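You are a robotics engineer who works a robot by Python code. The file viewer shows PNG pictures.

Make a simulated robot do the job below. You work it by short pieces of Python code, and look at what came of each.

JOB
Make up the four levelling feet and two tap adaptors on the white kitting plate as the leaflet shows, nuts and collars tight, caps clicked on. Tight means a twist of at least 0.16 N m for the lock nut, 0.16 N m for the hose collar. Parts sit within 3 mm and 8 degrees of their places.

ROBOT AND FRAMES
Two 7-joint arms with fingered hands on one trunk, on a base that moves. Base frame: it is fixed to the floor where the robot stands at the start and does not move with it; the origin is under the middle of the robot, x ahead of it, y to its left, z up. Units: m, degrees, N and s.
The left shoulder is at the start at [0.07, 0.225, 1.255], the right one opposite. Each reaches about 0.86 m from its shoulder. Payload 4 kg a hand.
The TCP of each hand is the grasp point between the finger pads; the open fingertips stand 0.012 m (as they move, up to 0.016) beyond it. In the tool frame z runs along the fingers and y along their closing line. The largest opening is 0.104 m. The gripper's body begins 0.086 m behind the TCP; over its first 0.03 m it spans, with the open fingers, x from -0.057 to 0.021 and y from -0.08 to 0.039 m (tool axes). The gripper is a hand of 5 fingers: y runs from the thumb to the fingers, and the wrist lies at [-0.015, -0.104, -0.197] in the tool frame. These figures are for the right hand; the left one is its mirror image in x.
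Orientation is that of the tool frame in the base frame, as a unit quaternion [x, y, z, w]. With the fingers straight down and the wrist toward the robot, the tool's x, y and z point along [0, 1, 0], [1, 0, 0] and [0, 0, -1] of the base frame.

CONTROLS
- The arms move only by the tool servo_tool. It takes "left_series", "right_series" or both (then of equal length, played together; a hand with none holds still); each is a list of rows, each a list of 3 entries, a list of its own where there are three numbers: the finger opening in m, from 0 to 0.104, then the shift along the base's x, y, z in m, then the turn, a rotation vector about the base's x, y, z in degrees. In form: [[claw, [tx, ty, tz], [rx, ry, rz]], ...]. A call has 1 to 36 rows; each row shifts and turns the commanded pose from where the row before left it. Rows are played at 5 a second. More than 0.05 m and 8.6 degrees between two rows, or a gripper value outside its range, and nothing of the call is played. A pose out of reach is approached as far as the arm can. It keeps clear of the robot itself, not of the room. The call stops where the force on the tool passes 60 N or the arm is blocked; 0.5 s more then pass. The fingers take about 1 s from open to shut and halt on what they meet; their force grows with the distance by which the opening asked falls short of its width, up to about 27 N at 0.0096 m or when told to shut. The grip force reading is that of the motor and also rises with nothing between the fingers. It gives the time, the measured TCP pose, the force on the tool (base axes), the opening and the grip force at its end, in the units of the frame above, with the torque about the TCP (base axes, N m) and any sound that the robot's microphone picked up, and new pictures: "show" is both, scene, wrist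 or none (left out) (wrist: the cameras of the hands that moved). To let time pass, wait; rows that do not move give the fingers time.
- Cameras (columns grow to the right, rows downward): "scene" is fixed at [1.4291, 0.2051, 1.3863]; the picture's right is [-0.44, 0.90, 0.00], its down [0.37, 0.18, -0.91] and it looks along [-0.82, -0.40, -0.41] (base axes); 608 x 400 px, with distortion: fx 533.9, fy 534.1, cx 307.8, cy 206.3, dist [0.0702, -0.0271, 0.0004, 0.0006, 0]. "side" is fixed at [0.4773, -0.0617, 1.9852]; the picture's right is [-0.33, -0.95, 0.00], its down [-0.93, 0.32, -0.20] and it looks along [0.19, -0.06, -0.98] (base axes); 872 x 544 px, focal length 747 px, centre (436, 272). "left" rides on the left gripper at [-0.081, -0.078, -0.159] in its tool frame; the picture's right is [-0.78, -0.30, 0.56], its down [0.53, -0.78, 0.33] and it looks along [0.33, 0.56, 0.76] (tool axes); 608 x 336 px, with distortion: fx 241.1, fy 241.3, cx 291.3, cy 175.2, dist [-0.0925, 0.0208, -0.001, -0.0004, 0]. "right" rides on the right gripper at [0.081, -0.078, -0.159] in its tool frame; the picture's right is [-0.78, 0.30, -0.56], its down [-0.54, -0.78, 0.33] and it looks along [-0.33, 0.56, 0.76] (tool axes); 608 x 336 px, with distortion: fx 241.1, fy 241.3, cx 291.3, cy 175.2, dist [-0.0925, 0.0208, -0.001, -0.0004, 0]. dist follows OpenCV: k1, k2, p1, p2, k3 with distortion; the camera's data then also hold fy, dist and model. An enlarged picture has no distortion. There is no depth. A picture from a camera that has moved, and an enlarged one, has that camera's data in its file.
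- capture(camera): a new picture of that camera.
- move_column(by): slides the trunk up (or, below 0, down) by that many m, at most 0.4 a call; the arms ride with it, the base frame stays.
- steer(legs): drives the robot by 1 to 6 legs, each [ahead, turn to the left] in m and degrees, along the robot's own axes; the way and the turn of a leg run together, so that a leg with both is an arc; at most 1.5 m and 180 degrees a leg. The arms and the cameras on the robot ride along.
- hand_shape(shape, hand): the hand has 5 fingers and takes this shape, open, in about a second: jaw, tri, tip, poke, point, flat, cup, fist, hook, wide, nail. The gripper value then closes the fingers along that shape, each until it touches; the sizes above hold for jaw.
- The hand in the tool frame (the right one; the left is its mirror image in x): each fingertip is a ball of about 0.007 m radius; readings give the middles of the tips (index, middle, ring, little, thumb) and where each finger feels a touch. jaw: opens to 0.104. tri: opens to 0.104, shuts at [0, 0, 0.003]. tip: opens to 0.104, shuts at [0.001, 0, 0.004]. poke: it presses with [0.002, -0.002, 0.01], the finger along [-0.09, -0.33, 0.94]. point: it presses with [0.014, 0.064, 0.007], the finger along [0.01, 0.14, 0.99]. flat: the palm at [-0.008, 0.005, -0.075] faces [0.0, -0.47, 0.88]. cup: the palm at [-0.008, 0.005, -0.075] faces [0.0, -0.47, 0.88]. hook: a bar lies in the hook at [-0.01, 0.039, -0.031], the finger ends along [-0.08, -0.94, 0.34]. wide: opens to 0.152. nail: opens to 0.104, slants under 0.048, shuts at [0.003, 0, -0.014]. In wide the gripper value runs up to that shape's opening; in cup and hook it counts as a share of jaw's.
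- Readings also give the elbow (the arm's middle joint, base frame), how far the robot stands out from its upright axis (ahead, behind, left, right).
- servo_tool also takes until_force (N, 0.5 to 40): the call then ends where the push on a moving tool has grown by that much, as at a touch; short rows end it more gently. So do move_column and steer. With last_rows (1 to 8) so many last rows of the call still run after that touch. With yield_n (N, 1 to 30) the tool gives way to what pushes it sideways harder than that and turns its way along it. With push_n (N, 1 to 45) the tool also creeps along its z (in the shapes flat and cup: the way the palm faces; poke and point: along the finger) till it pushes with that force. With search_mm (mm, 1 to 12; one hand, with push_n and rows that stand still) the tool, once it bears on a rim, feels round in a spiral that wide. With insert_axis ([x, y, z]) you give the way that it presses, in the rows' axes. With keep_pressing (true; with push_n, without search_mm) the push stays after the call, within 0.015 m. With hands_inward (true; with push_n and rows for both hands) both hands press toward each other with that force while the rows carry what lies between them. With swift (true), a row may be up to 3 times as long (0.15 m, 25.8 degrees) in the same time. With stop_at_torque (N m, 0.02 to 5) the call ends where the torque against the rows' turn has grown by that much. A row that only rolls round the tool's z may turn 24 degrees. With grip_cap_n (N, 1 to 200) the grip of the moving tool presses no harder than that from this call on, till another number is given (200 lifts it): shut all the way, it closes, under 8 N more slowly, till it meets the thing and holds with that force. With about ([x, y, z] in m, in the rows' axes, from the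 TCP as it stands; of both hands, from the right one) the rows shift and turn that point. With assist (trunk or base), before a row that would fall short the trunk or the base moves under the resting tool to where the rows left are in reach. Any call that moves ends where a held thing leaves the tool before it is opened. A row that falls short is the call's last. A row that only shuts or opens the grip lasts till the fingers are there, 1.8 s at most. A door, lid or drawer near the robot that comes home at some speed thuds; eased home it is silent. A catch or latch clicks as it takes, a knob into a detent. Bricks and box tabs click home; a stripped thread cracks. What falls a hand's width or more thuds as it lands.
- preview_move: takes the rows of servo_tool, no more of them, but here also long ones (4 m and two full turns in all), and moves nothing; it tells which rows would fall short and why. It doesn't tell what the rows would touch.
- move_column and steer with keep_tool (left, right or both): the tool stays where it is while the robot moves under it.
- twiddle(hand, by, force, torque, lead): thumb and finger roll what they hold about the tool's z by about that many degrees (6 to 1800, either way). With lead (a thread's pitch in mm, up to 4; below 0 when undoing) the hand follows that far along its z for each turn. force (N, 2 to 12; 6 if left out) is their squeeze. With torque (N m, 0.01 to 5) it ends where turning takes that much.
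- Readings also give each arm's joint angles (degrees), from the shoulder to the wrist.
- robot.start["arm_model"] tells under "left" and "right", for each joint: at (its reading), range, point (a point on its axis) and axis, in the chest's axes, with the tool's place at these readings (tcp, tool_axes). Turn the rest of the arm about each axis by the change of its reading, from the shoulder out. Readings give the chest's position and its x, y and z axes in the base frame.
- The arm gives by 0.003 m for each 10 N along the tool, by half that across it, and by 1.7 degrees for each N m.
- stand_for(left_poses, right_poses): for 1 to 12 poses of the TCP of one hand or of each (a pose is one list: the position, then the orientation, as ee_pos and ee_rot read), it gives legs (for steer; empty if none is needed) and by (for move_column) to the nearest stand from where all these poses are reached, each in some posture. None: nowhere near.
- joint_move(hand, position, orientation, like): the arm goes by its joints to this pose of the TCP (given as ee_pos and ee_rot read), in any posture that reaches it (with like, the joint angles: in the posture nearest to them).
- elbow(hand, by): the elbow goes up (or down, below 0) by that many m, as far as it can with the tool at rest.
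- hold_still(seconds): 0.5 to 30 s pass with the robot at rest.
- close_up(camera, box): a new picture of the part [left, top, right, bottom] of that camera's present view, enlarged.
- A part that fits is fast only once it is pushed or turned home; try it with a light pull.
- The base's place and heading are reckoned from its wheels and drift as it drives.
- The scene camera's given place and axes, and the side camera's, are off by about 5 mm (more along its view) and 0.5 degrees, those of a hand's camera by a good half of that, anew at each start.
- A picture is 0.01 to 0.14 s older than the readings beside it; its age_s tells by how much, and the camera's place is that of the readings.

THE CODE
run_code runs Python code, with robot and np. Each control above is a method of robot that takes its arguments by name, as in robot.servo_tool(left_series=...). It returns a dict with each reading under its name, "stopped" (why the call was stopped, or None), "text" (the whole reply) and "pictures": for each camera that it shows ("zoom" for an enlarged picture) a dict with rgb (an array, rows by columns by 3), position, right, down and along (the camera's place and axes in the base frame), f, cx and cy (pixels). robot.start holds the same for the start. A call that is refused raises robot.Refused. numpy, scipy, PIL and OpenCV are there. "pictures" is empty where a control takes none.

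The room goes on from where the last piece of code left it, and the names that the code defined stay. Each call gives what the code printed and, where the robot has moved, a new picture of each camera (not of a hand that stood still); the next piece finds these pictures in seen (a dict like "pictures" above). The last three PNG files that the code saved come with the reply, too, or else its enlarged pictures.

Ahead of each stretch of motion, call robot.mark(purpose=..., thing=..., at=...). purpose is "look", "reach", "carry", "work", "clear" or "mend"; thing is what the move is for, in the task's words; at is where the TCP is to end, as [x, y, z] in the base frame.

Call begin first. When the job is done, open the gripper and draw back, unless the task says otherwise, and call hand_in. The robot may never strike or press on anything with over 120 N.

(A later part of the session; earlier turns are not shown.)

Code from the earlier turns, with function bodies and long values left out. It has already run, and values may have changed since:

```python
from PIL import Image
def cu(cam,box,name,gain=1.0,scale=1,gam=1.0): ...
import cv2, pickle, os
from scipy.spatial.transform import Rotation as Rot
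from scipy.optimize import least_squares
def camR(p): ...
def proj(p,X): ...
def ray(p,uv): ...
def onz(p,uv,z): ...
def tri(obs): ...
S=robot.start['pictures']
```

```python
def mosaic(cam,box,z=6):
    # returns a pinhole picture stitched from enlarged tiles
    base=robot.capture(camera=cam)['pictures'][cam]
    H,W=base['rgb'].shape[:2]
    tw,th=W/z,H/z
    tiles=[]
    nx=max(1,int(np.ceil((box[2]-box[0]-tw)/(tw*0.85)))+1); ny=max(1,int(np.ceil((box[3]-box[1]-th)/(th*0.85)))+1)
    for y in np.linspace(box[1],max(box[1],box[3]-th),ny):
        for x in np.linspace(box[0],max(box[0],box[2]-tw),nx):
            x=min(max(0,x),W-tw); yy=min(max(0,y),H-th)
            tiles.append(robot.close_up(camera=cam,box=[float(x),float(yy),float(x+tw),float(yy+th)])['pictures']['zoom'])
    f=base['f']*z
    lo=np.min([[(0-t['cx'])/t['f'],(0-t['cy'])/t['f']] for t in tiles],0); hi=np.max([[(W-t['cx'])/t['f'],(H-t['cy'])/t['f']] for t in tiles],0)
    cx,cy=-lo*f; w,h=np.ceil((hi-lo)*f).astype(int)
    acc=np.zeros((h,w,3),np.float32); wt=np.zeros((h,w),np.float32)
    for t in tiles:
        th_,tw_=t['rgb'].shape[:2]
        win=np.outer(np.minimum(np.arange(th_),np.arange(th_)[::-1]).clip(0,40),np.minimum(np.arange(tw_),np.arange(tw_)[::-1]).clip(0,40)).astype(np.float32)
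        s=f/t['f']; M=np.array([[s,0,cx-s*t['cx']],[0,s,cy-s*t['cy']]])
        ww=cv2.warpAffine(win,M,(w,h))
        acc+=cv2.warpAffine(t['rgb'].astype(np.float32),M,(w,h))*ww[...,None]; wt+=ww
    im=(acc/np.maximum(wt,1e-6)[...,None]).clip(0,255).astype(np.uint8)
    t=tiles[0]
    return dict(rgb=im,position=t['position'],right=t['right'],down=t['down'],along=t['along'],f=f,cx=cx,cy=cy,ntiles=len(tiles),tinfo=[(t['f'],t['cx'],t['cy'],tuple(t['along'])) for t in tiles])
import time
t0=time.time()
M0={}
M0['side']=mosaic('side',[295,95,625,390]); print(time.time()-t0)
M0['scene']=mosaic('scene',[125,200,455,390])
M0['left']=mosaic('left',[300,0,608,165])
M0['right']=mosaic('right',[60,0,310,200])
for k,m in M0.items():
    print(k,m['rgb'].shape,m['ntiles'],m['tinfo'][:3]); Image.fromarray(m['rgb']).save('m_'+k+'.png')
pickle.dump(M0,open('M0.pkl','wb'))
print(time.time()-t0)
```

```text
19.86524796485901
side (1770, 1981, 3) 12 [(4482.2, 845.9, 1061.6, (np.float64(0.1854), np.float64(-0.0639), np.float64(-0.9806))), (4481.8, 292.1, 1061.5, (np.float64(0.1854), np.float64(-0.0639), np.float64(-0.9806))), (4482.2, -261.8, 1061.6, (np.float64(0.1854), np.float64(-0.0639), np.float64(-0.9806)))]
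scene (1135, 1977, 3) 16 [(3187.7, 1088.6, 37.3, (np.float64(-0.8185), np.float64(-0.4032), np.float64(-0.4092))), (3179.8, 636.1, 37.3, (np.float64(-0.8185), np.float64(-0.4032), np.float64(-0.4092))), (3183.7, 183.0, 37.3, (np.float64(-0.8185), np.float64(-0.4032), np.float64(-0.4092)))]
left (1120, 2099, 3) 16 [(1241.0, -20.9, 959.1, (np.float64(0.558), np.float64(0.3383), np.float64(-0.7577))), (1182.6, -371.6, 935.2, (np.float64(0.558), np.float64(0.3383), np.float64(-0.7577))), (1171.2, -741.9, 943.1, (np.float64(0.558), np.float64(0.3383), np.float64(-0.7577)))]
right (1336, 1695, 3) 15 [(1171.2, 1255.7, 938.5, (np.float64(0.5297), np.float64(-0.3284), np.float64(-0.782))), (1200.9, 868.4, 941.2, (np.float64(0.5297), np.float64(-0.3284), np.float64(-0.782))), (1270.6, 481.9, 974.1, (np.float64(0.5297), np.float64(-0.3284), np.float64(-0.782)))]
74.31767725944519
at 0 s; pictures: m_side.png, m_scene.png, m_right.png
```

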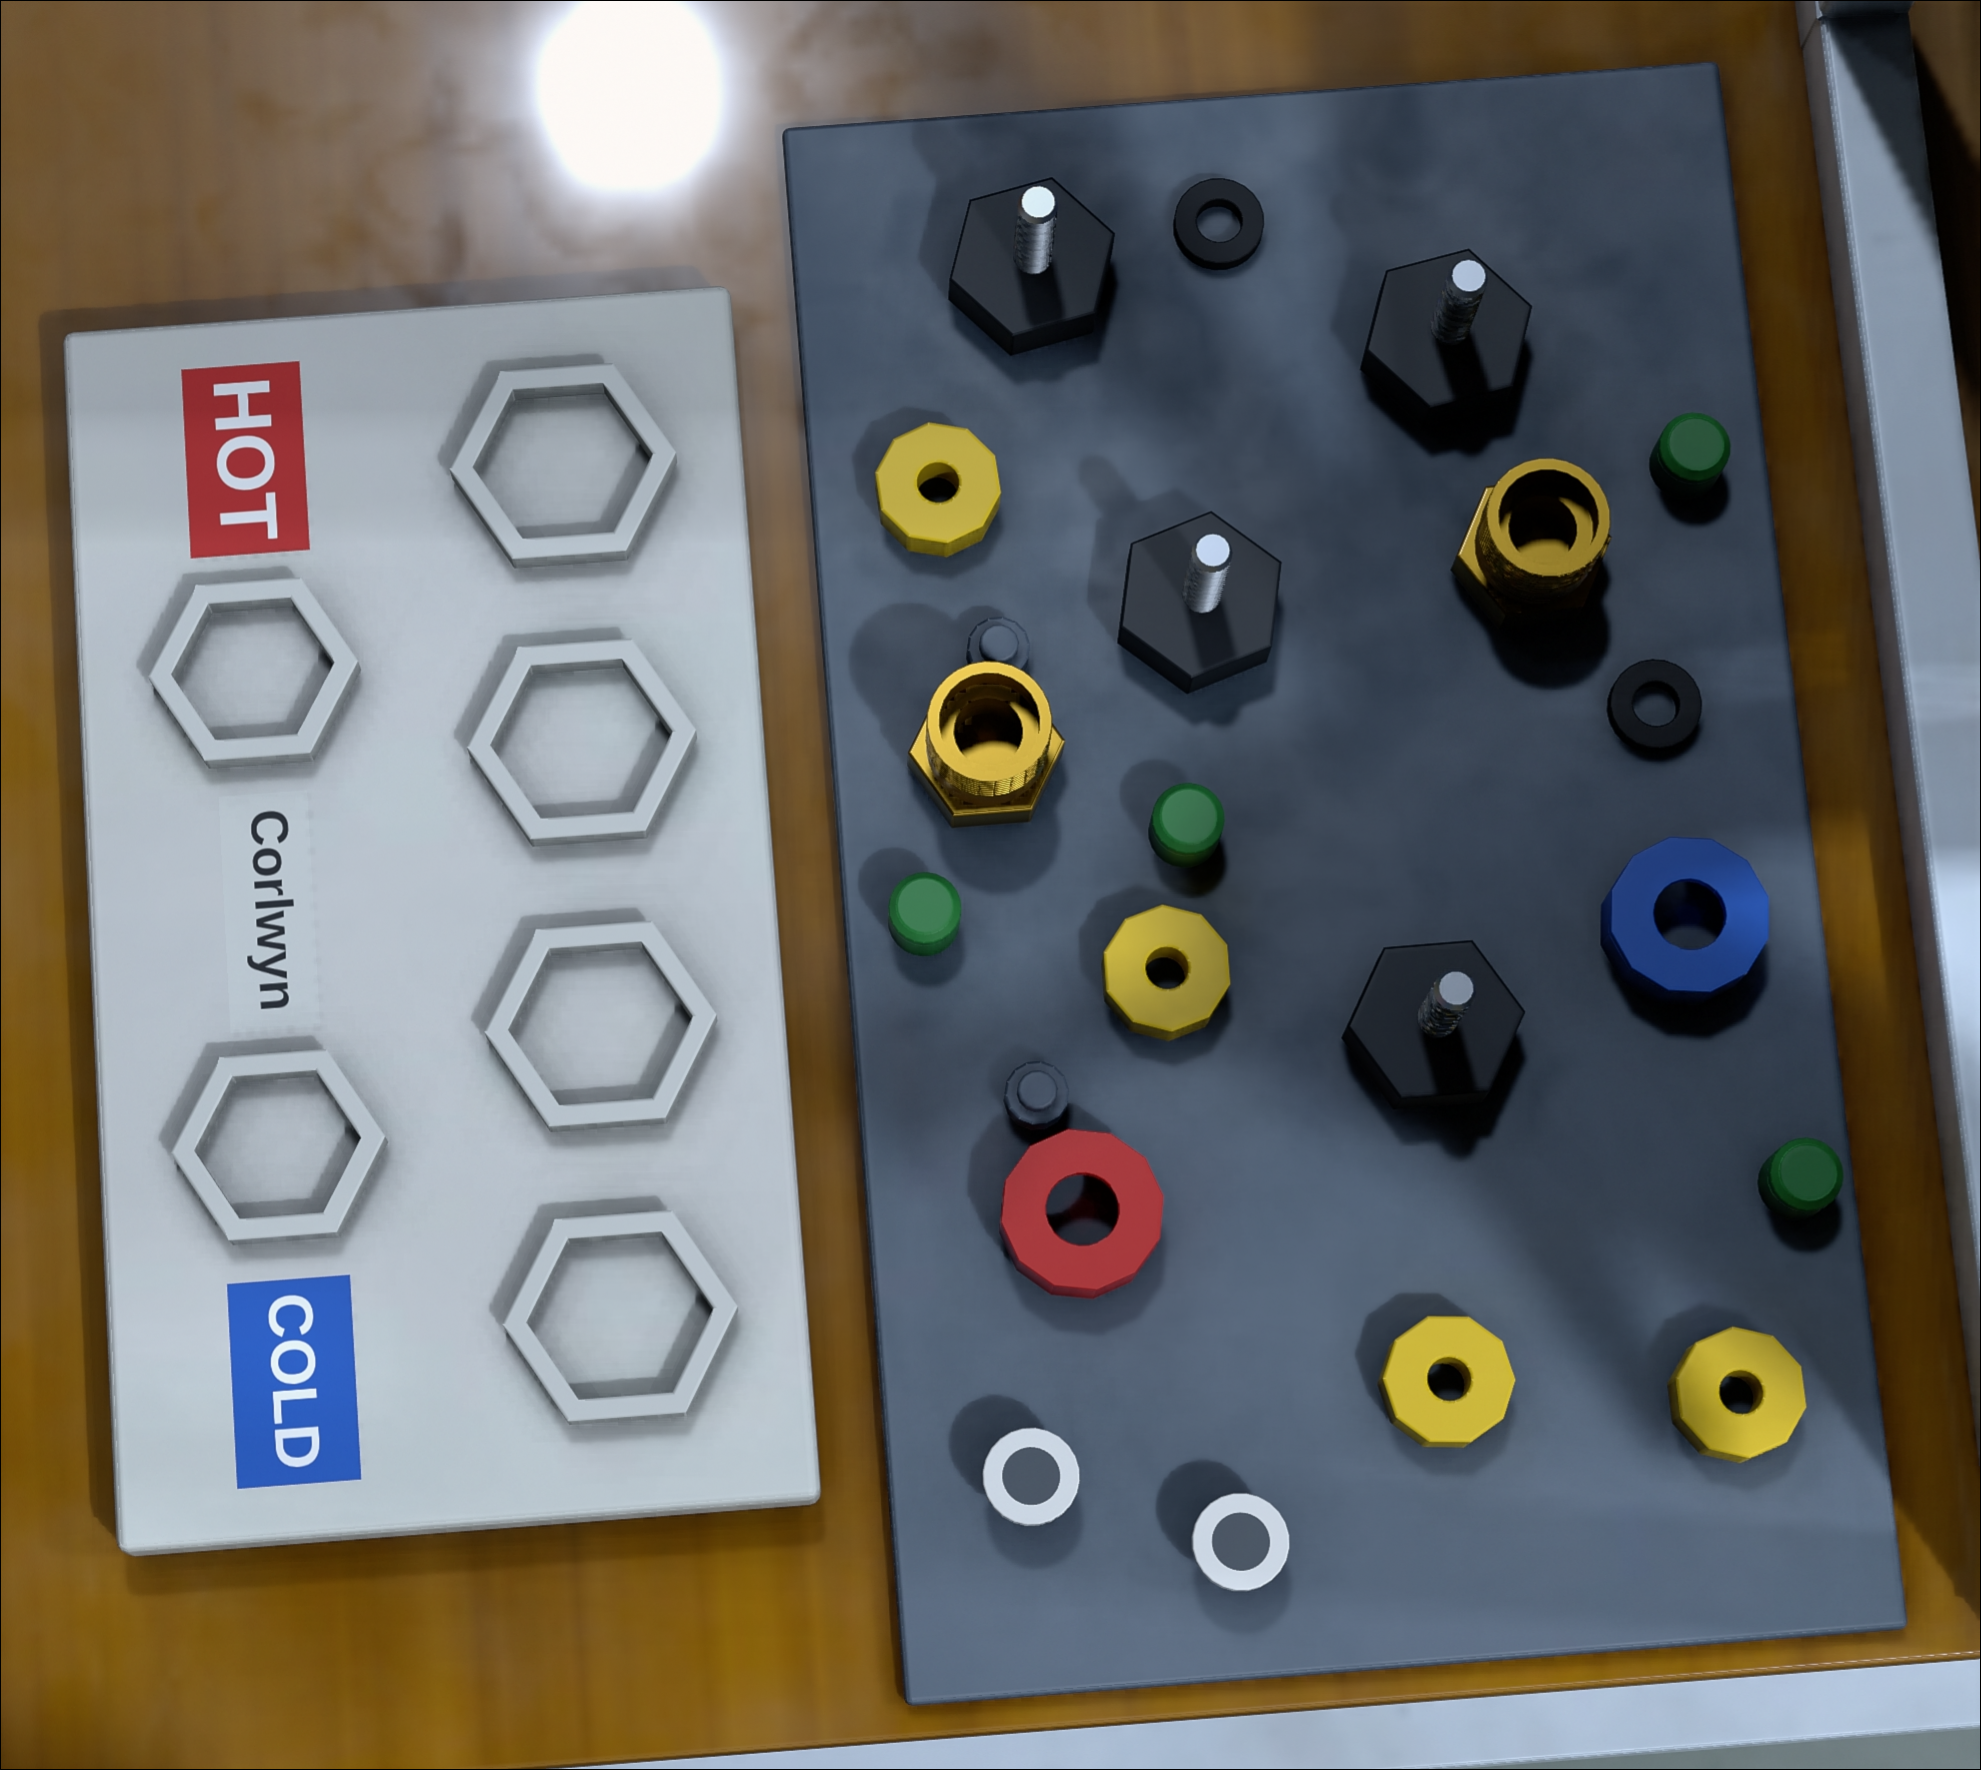

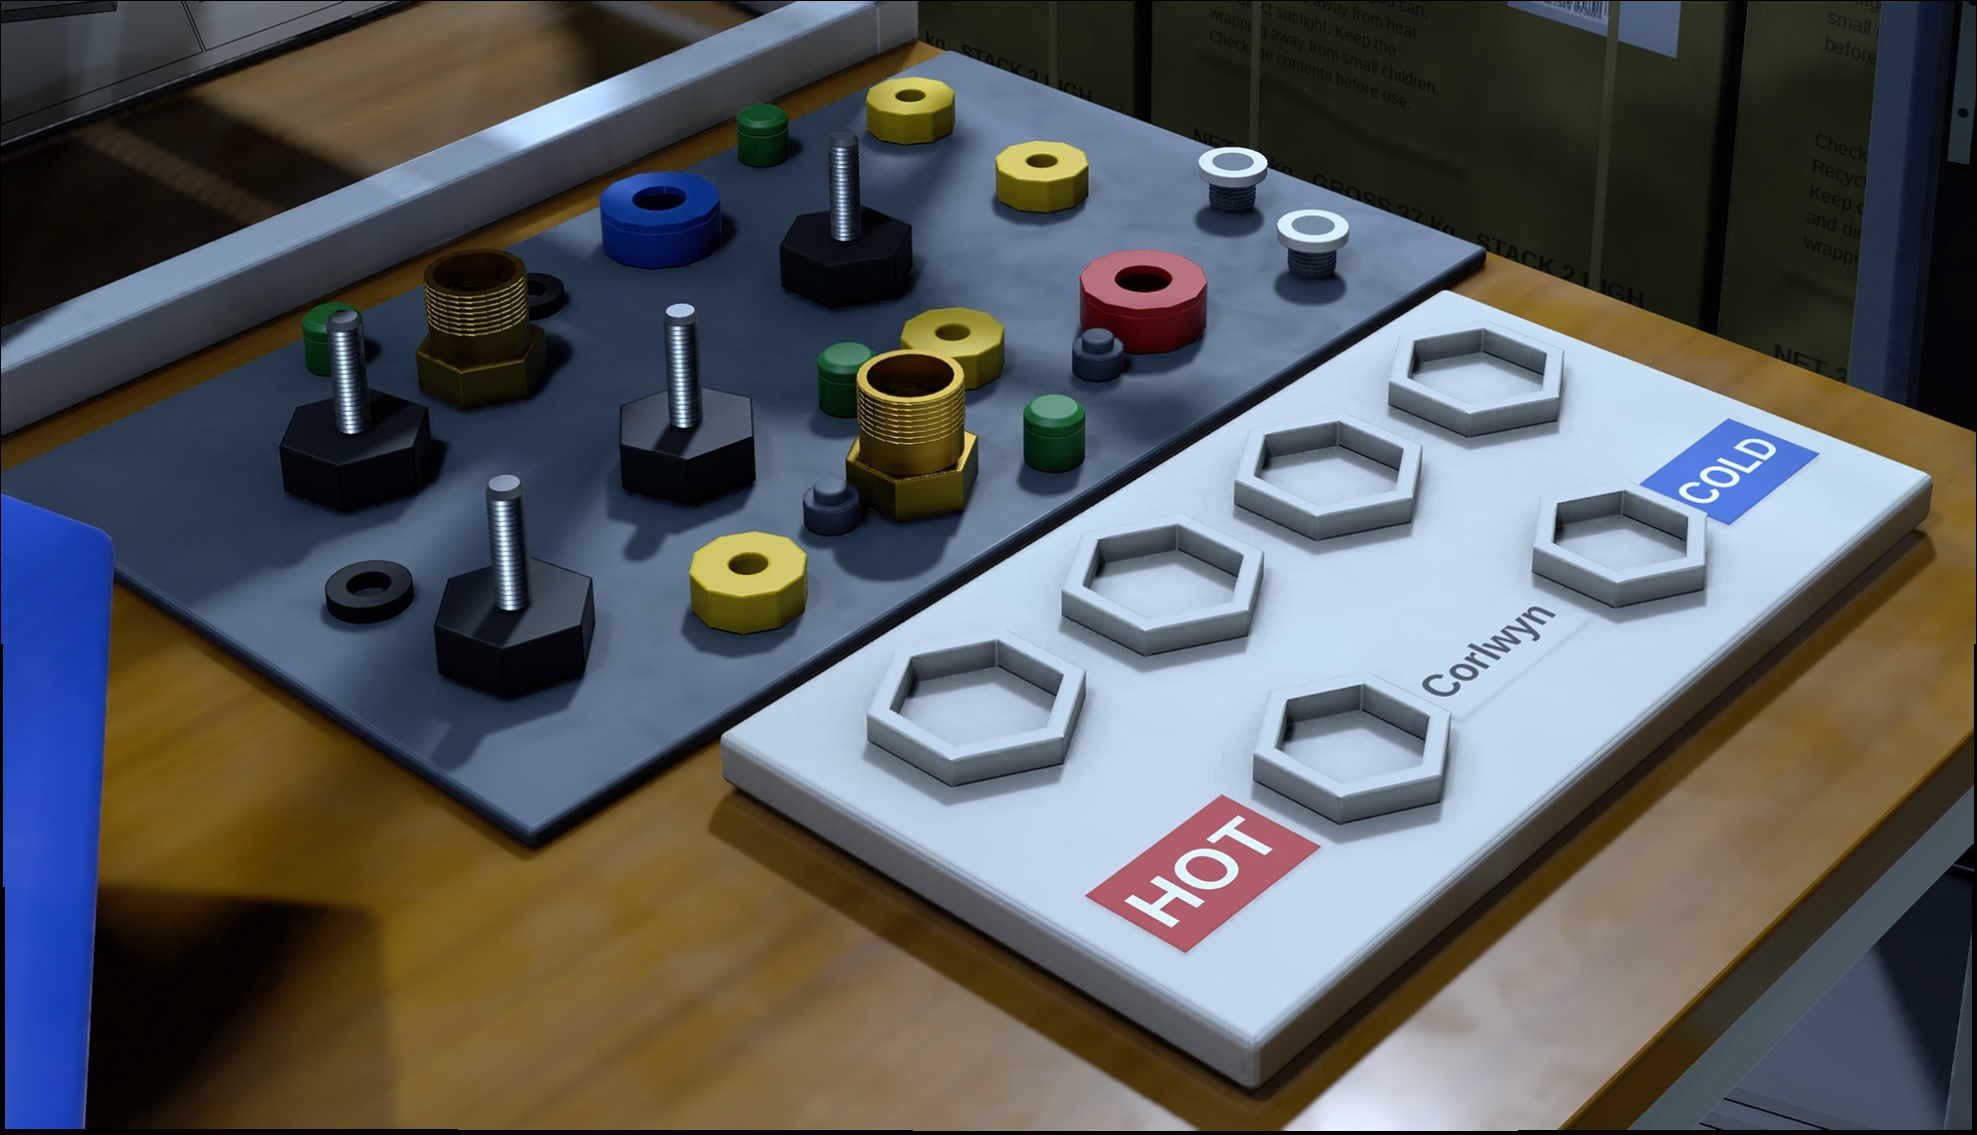

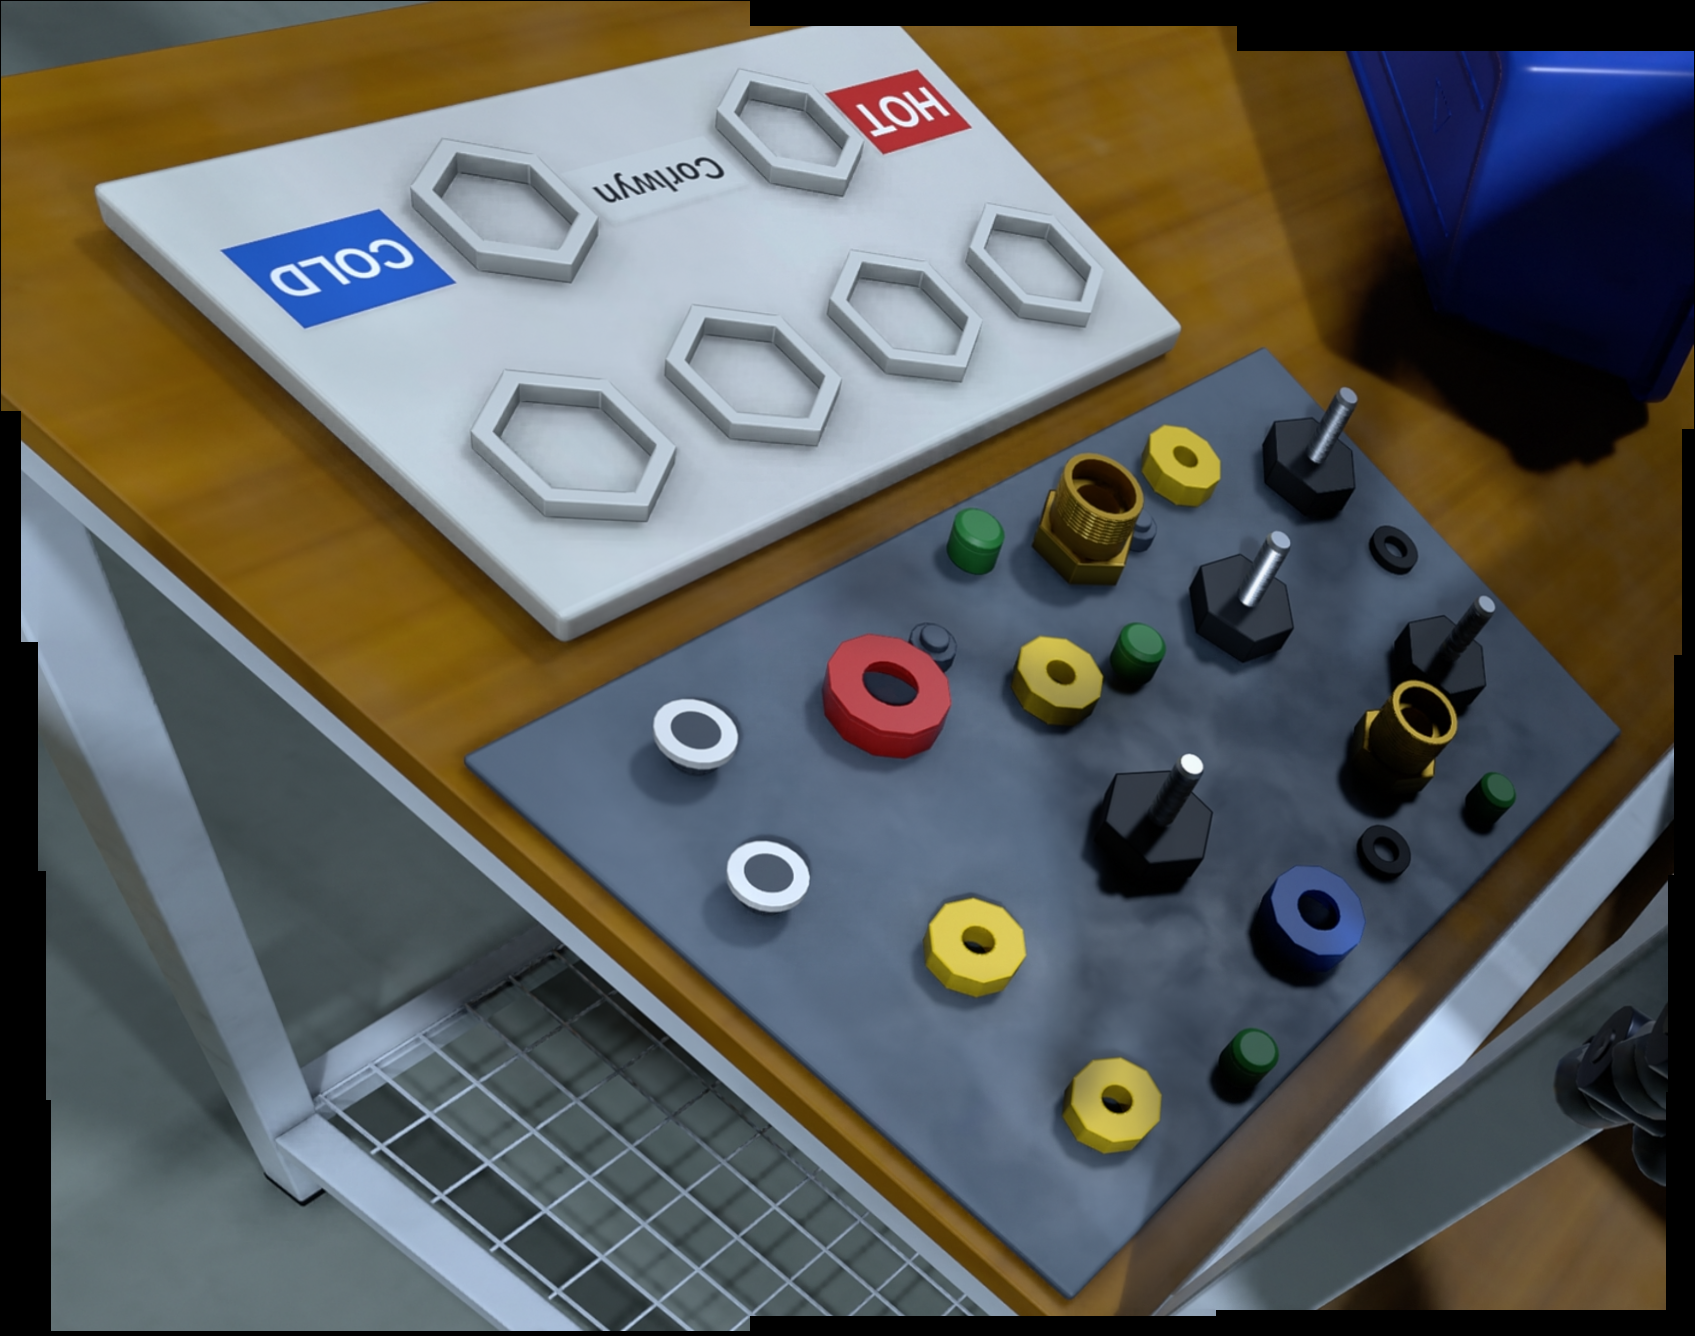

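View /workdir/runs/start0/m_left.png

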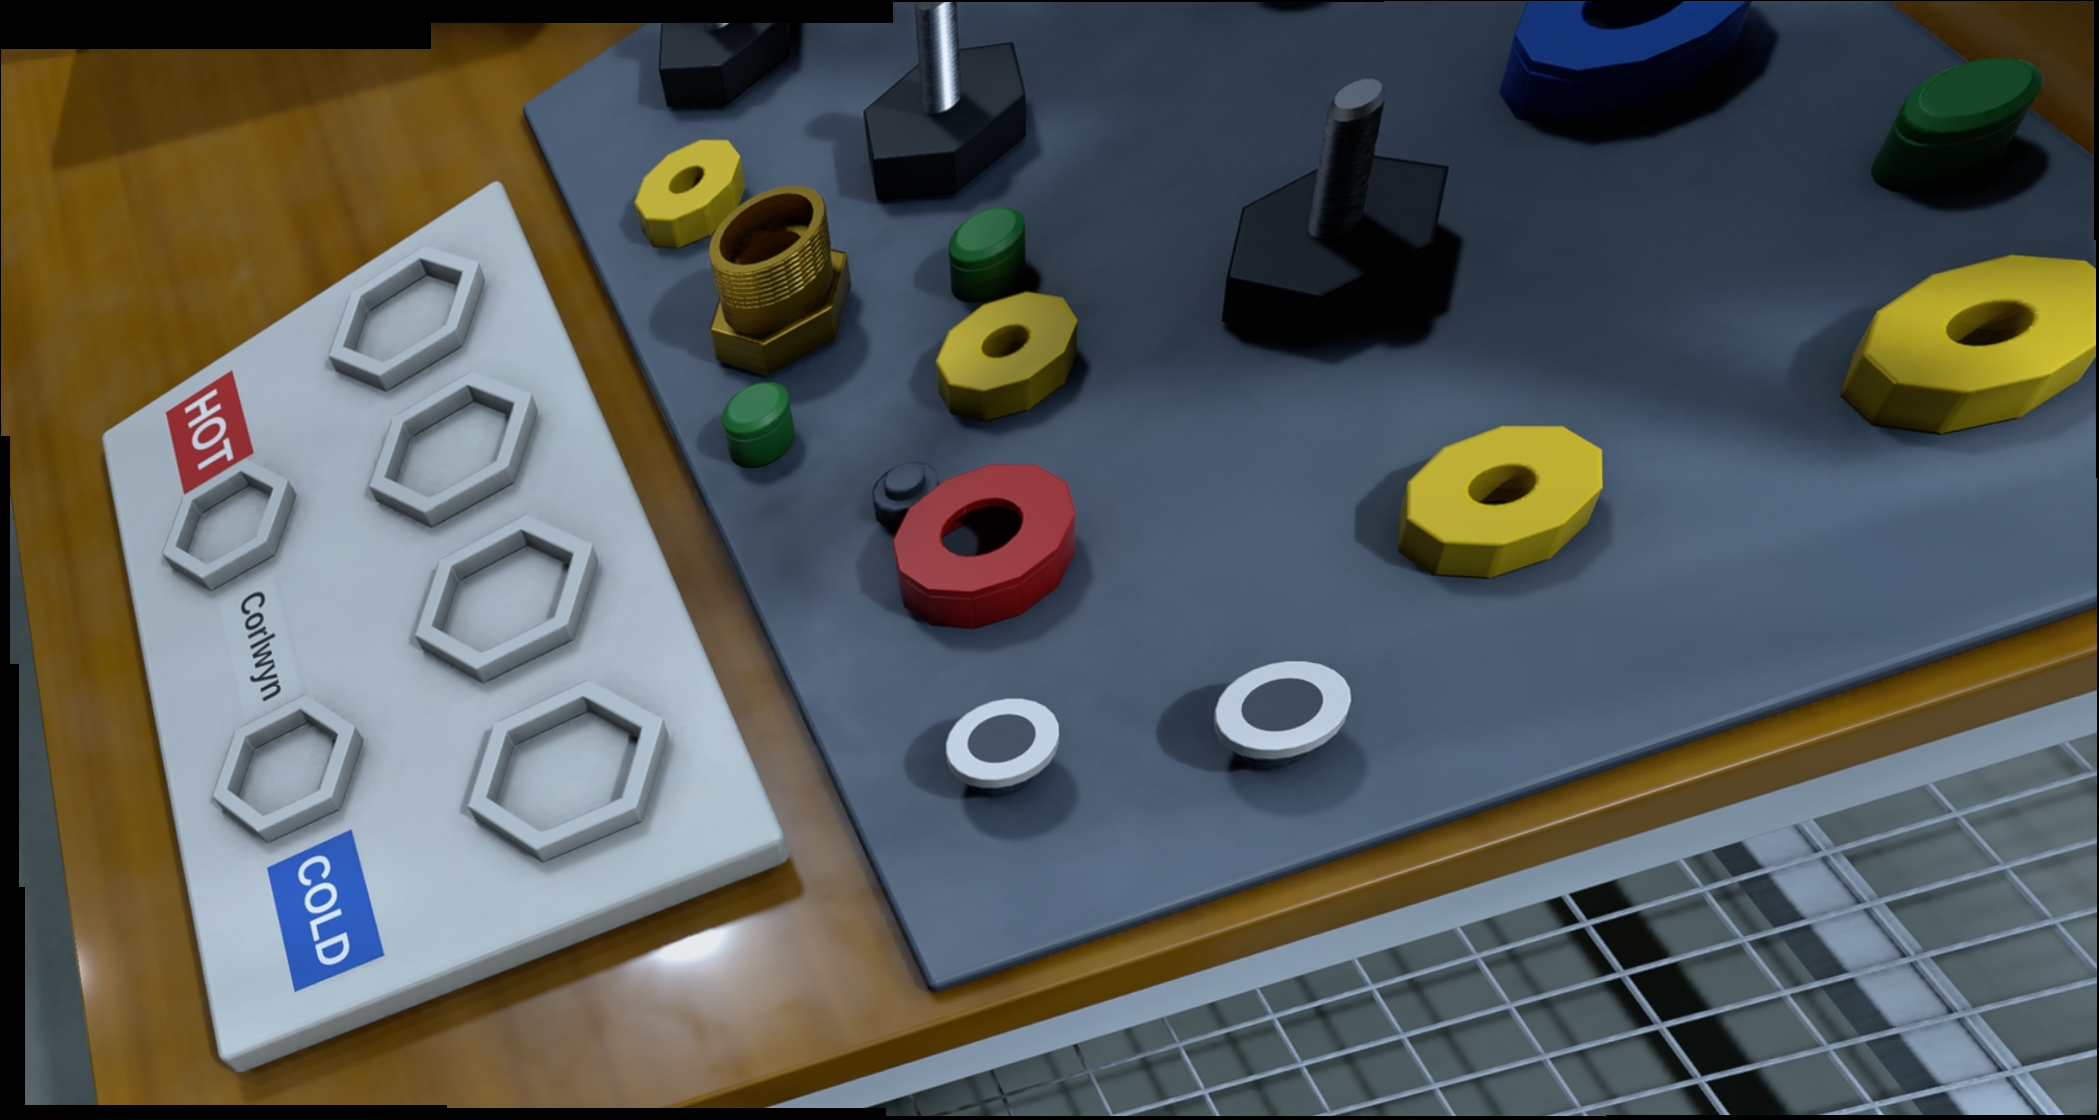

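```python
cams=['side','scene','right','left']
OB={
'H1':[(181,370),(1186,952),(919,70),(166,412)],
'H2':[(299,361),(1086,896),(971,128),(233,371)],
'H3':[(310,549),(1222,795),(883,154),(253,454)],
'H4':[(191,558),(1320,847),(826,92),(185,493)],
'K1':[(227,1284),(1729,525),(380,209),(267,867)],
'K2':[(350,1275),None,(456,283),(352,830)],
'K3':[(361,1479),(1729,418),(305,328),(384,955)],
'K4':[(237,1488),(1819,454),(221,250),(295,991)],
'F1':[(1038,202),(505,483),(1347,396),None],
'F2':[(1468,275),(344,317),(1485,605),None],
'F3':[(1212,550),(681,311),(1279,541),None],
'F4':[(1456,988),(843,135),(1191,764),(1358,96)],
'W1':[(1031,1476),(1313,224),(695,730),(1002,738)],
'W2':[(1241,1541),(1233,161),(768,873),(1282,704)],
'N1':[(938,482),(748,563),(1185,457),(687,180)],
'N2':[(1167,967),(952,332),(1061,672),(1005,340)],
'N3':[(1449,1378),(1042,160),(978,939),(1503,484)],
'N4':[(1741,1392),(910,95),(1117,1099),(1991,322)],
'C1':[(925,908),(1054,406),(978,526),(756,403)],
'C2':[(1188,818),(848,353),(1140,641),(987,230)],
'C3':[(1695,448),None,(1497,789),None],
'C4':[(1806,1173),(763,113),(1255,1048),(1969,92)],
'red':[(1082,1209),(1143,279),(890,683),(982,527)],
'blue':[(1690,914),(659,198),(1318,909),None],
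'A1':[(989,722),(910,374),(1103,487),(769,226)],
'A2':[(1548,518),(475,269),(1424,712),None],
'R1':[(1219,219),(369,582),(1394,547),None],
'R2':[(1655,704),None,(1385,850),None],
'G1':[(998,643),(829,486),None,None],
'G2':[(1037,1090),(1098,337),(934,635),(904,479)],
}
def adj(p,d):
    q=dict(p); R=Rot.from_rotvec(d[3:6]).as_matrix()
    q['position']=np.array(p['position'])+d[:3]
    for k in ('right','down','along'): q[k]=R@np.array(p[k])
    return q
names=list(OB)
X0=np.array([tri([(M0[c],o) for c,o in zip(cams,OB[n]) if o])[0] for n in names])
sig={'side':(0.005,0.5),'scene':(0.005,0.5),'right':(0.003,0.3),'left':(0.003,0.3)}
groups=[['H1','H2','H3','H4','K1','K2','K3','K4'],['F1','F2','F3','F4'],['W1','W2'],['N1','N2','N3','N4'],['C1','C2','C3','C4'],['red','blue'],['A1','A2'],['R1','R2']]
def res(v):
    D=v[:24].reshape(4,6); X=v[24:].reshape(-1,3); r=[]
    for i,c in enumerate(cams):
        q=adj(M0[c],D[i]); idx=[j for j,n in enumerate(names) if OB[n][i]]
        r.append((proj(q,X[idx])-np.array([OB[names[j]][i] for j in idx])).ravel()/0.7)
        r.append(D[i,:3]/sig[c][0]*1.5); r.append(D[i,3:]/np.radians(sig[c][1])*1.5)
    for g in groups:
        z=X[[names.index(n) for n in g],2]; r.append((z-z.mean())/0.0001)
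    return np.concatenate(r)
s=least_squares(res,np.r_[np.zeros(24),X0.ravel()],loss='soft_l1',x_scale=0.001)
D=s.x[:24].reshape(4,6); P0=dict(zip(names,s.x[24:].reshape(-1,3)))
print(D[:,:3]*1000,np.degrees(D[:,3:]))
MA={c:adj(M0[c],D[i]) for i,c in enumerate(cams)}
for n in names: print(n,P0[n],[np.round(np.linalg.norm(proj(MA[c],P0[n])-o),1) for c,o in zip(cams,OB[n]) if o])
sd=adj(S['side'],D[0]); sc=adj(S['scene'],D[1])
zt=0.885
for nm,uv in dict(tablecorner=(281,396),tl=(268,0),tr=(630,371),matNL=(446,378),matNR=(612,366),matFR=(581,106),matFL=(426,117),bin=(436,40)).items(): print(nm,onz(sd,uv,zt))
```

```text
[[ 1.1485 -0.0056  1.9572]
 [-1.3325 -0.8816 -3.2657]
 [-2.7249  0.4169  7.1589]
 [ 3.0161 -0.0995 -3.187 ]] [[ 0.0941  0.2083 -0.0896]
 [ 0.0083  0.3715  0.0142]
 [ 0.0792 -0.0817  0.1343]
 [-0.0964 -0.0921  0.0336]]
H1 [ 0.903  -0.0299  0.9053] [np.float64(0.4), np.float64(0.4), np.float64(1.8), np.float64(0.3)]
H2 [ 0.8954 -0.0587  0.9052] [np.float64(0.6), np.float64(0.2), np.float64(0.7), np.float64(0.9)]
H3 [ 0.8473 -0.0459  0.9052] [np.float64(1.2), np.float64(0.1), np.float64(0.4), np.float64(1.2)]
H4 [ 0.855  -0.0173  0.9053] [np.float64(1.1), np.float64(0.3), np.float64(1.9), np.float64(1.1)]
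K1 [0.6761 0.0298 0.9053] [np.float64(0.1), np.float64(0.3), np.float64(0.5), np.float64(0.5)]
K2 [0.6683 0.001  0.9052] [np.float64(0.5), np.float64(0.1), np.float64(0.8)]
K3 [0.6202 0.0137 0.9053] [np.float64(0.4), np.float64(0.8), np.float64(0.5), np.float64(0.5)]
K4 [0.6279 0.0425 0.9052] [np.float64(0.2), np.float64(0.4), np.float64(0.2), np.float64(0.3)]
F1 [ 0.8597 -0.2432  0.9449] [np.float64(0.5), np.float64(0.4), np.float64(0.5)]
F2 [ 0.8073 -0.3365  0.9449] [np.float64(0.7), np.float64(0.9), np.float64(0.3)]
F3 [ 0.7618 -0.2532  0.9449] [np.float64(0.5), np.float64(0.3), np.float64(0.6)]
F4 [ 0.641  -0.2708  0.9448] [np.float64(0.6), np.float64(0.5), np.float64(0.6), np.float64(0.4)]
W1 [ 0.5675 -0.1392  0.9094] [np.float64(0.3), np.float64(0.4), np.float64(0.5), np.float64(0.0)]
W2 [ 0.5364 -0.1815  0.9094] [np.float64(0.5), np.float64(0.3), np.float64(0.6), np.float64(0.3)]
N1 [ 0.8121 -0.2014  0.9052] [np.float64(0.2), np.float64(0.2), np.float64(0.2), np.float64(0.5)]
N2 [ 0.6756 -0.2133  0.9052] [np.float64(0.4), np.float64(0.3), np.float64(0.4), np.float64(0.4)]
N3 [ 0.5571 -0.2432  0.9052] [np.float64(0.4), np.float64(0.6), np.float64(0.6), np.float64(0.4)]
N4 [ 0.5309 -0.3091  0.9052] [np.float64(0.8), np.float64(0.4), np.float64(0.6), np.float64(0.5)]
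C1 [ 0.7082 -0.1616  0.9098] [np.float64(0.8), np.float64(0.7), np.float64(1.5), np.float64(1.4)]
C2 [ 0.7084 -0.2306  0.9098] [np.float64(0.6), np.float64(0.6), np.float64(2.9), np.float64(1.0)]
C3 [ 0.7568 -0.3837  0.9098] [np.float64(0.1), np.float64(0.2)]
C4 [ 0.5755 -0.3422  0.9098] [np.float64(0.9), np.float64(0.3), np.float64(0.8), np.float64(0.8)]
red [ 0.6249 -0.1728  0.909 ] [np.float64(0.3), np.float64(0.4), np.float64(0.5), np.float64(0.3)]
blue [ 0.6453 -0.3392  0.909 ] [np.float64(0.6), np.float64(0.2), np.float64(1.3)]
A1 [ 0.7424 -0.1899  0.9309] [np.float64(1.5), np.float64(1.0), np.float64(1.2), np.float64(2.5)]
A2 [ 0.7464 -0.3367  0.931 ] [np.float64(0.4), np.float64(0.8), np.float64(0.2)]
R1 [ 0.8571 -0.2937  0.8984] [np.float64(0.6), np.float64(0.3), np.float64(1.0)]
R2 [ 0.7002 -0.3533  0.8984] [np.float64(0.5), np.float64(1.0)]
G1 [ 0.7677 -0.2018  0.9045] [np.float64(0.7), np.float64(1.8)]
G2 [ 0.657  -0.1726  0.9042] [np.float64(0.5), np.float64(0.2), np.float64(1.0), np.float64(0.6)]
tablecorner [0.5826 0.1414 0.885 ]
tl [ 1.1954 -0.0218  0.885 ]
tr [ 0.4499 -0.3521  0.885 ]
matNL [ 0.5285 -0.0941  0.885 ]
matNR [ 0.4653 -0.3299  0.885 ]
matFR [ 0.8591 -0.4342  0.885 ]
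matFL [ 0.9215 -0.1981  0.885 ]
bin [ 1.04   -0.2558  0.885 ]
at 0 s; pictures: none, as the robot has not moved
```

```python
uax=np.array([*(P0['H1']-P0['K4'])[:2],0]); uax/=np.linalg.norm(uax); vax=np.array([-uax[1],uax[0],0])
print('table yaw',np.degrees(np.arctan2(uax[1],uax[0])))
def uvz(X): X=np.asarray(X); return np.array([X@uax,X@vax,X[2]])
for n in names: print(n,uvz(P0[n]))
for nm,uv in dict(tablecorner=(281,396),tl=(268,0),tr=(630,371),rail1=(628,368),rail2=(585,0),matNL=(446,378),matNR=(612,366),matFR=(581,106),matFL=(426,117),bin=(436,40)).items(): print(nm,uvz(onz(sd,uv,0.89)))
def onv(p,uv,v):
    d=ray(p,uv); o=np.array(p['position']); t=(v-o@vax)/(d@vax); return o+d*t
cu('scene',[0,0,304,200],'a.png',1.6,2);
cu('side',[560,0,872,400],'b.png',1.3,1.5);
Image.fromarray(S['right']['rgb']).resize((1216,672)).save('c.png')
```

```text
table yaw -14.752354810244327
H1 [0.8808 0.201  0.9053]
H2 [0.8808 0.1713 0.9052]
H3 [0.8311 0.1713 0.9052]
H4 [0.8312 0.201  0.9053]
K1 [0.6462 0.201  0.9053]
K2 [0.646  0.1711 0.9052]
K3 [0.5962 0.1712 0.9053]
K4 [0.5964 0.201  0.9052]
F1 [ 0.8933 -0.0163  0.9449]
F2 [ 0.8664 -0.1198  0.9449]
F3 [ 0.8012 -0.0508  0.9449]
F4 [ 0.6888 -0.0986  0.9448]
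W1 [0.5842 0.0099 0.9094]
W2 [ 0.5649 -0.0389  0.9094]
N1 [0.8366 0.0121 0.9052]
N2 [ 0.7076 -0.0343  0.9052]
N3 [ 0.6007 -0.0934  0.9052]
N4 [ 0.5921 -0.1637  0.9052]
C1 [0.726  0.0241 0.9098]
C2 [ 0.7437 -0.0426  0.9098]
C3 [ 0.8296 -0.1783  0.9098]
C4 [ 0.6437 -0.1843  0.9098]
red [ 0.6483 -0.008   0.909 ]
blue [ 0.7104 -0.1637  0.909 ]
A1 [0.7663 0.0054 0.9309]
A2 [ 0.8076 -0.1356  0.931 ]
R1 [ 0.9037 -0.0658  0.8984]
R2 [ 0.7671 -0.1634  0.8984]
G1 [0.7938 0.0003 0.9045]
G2 [0.6793 0.0004 0.9042]
tablecorner [0.5271 0.2841 0.89  ]
tl [1.1584 0.2823 0.89  ]
tr [ 0.5246 -0.2247  0.89  ]
rail1 [ 0.5291 -0.2223  0.89  ]
rail2 [ 1.1196 -0.2269  0.89  ]
matNL [0.5348 0.0436 0.89  ]
matNR [ 0.5338 -0.1994  0.89  ]
matFR [ 0.9393 -0.1999  0.89  ]
matFL [0.9395 0.0431 0.89  ]
bin [1.0682 0.0177 0.89  ]
at 0 s; pictures: a.png, b.png, c.png
```

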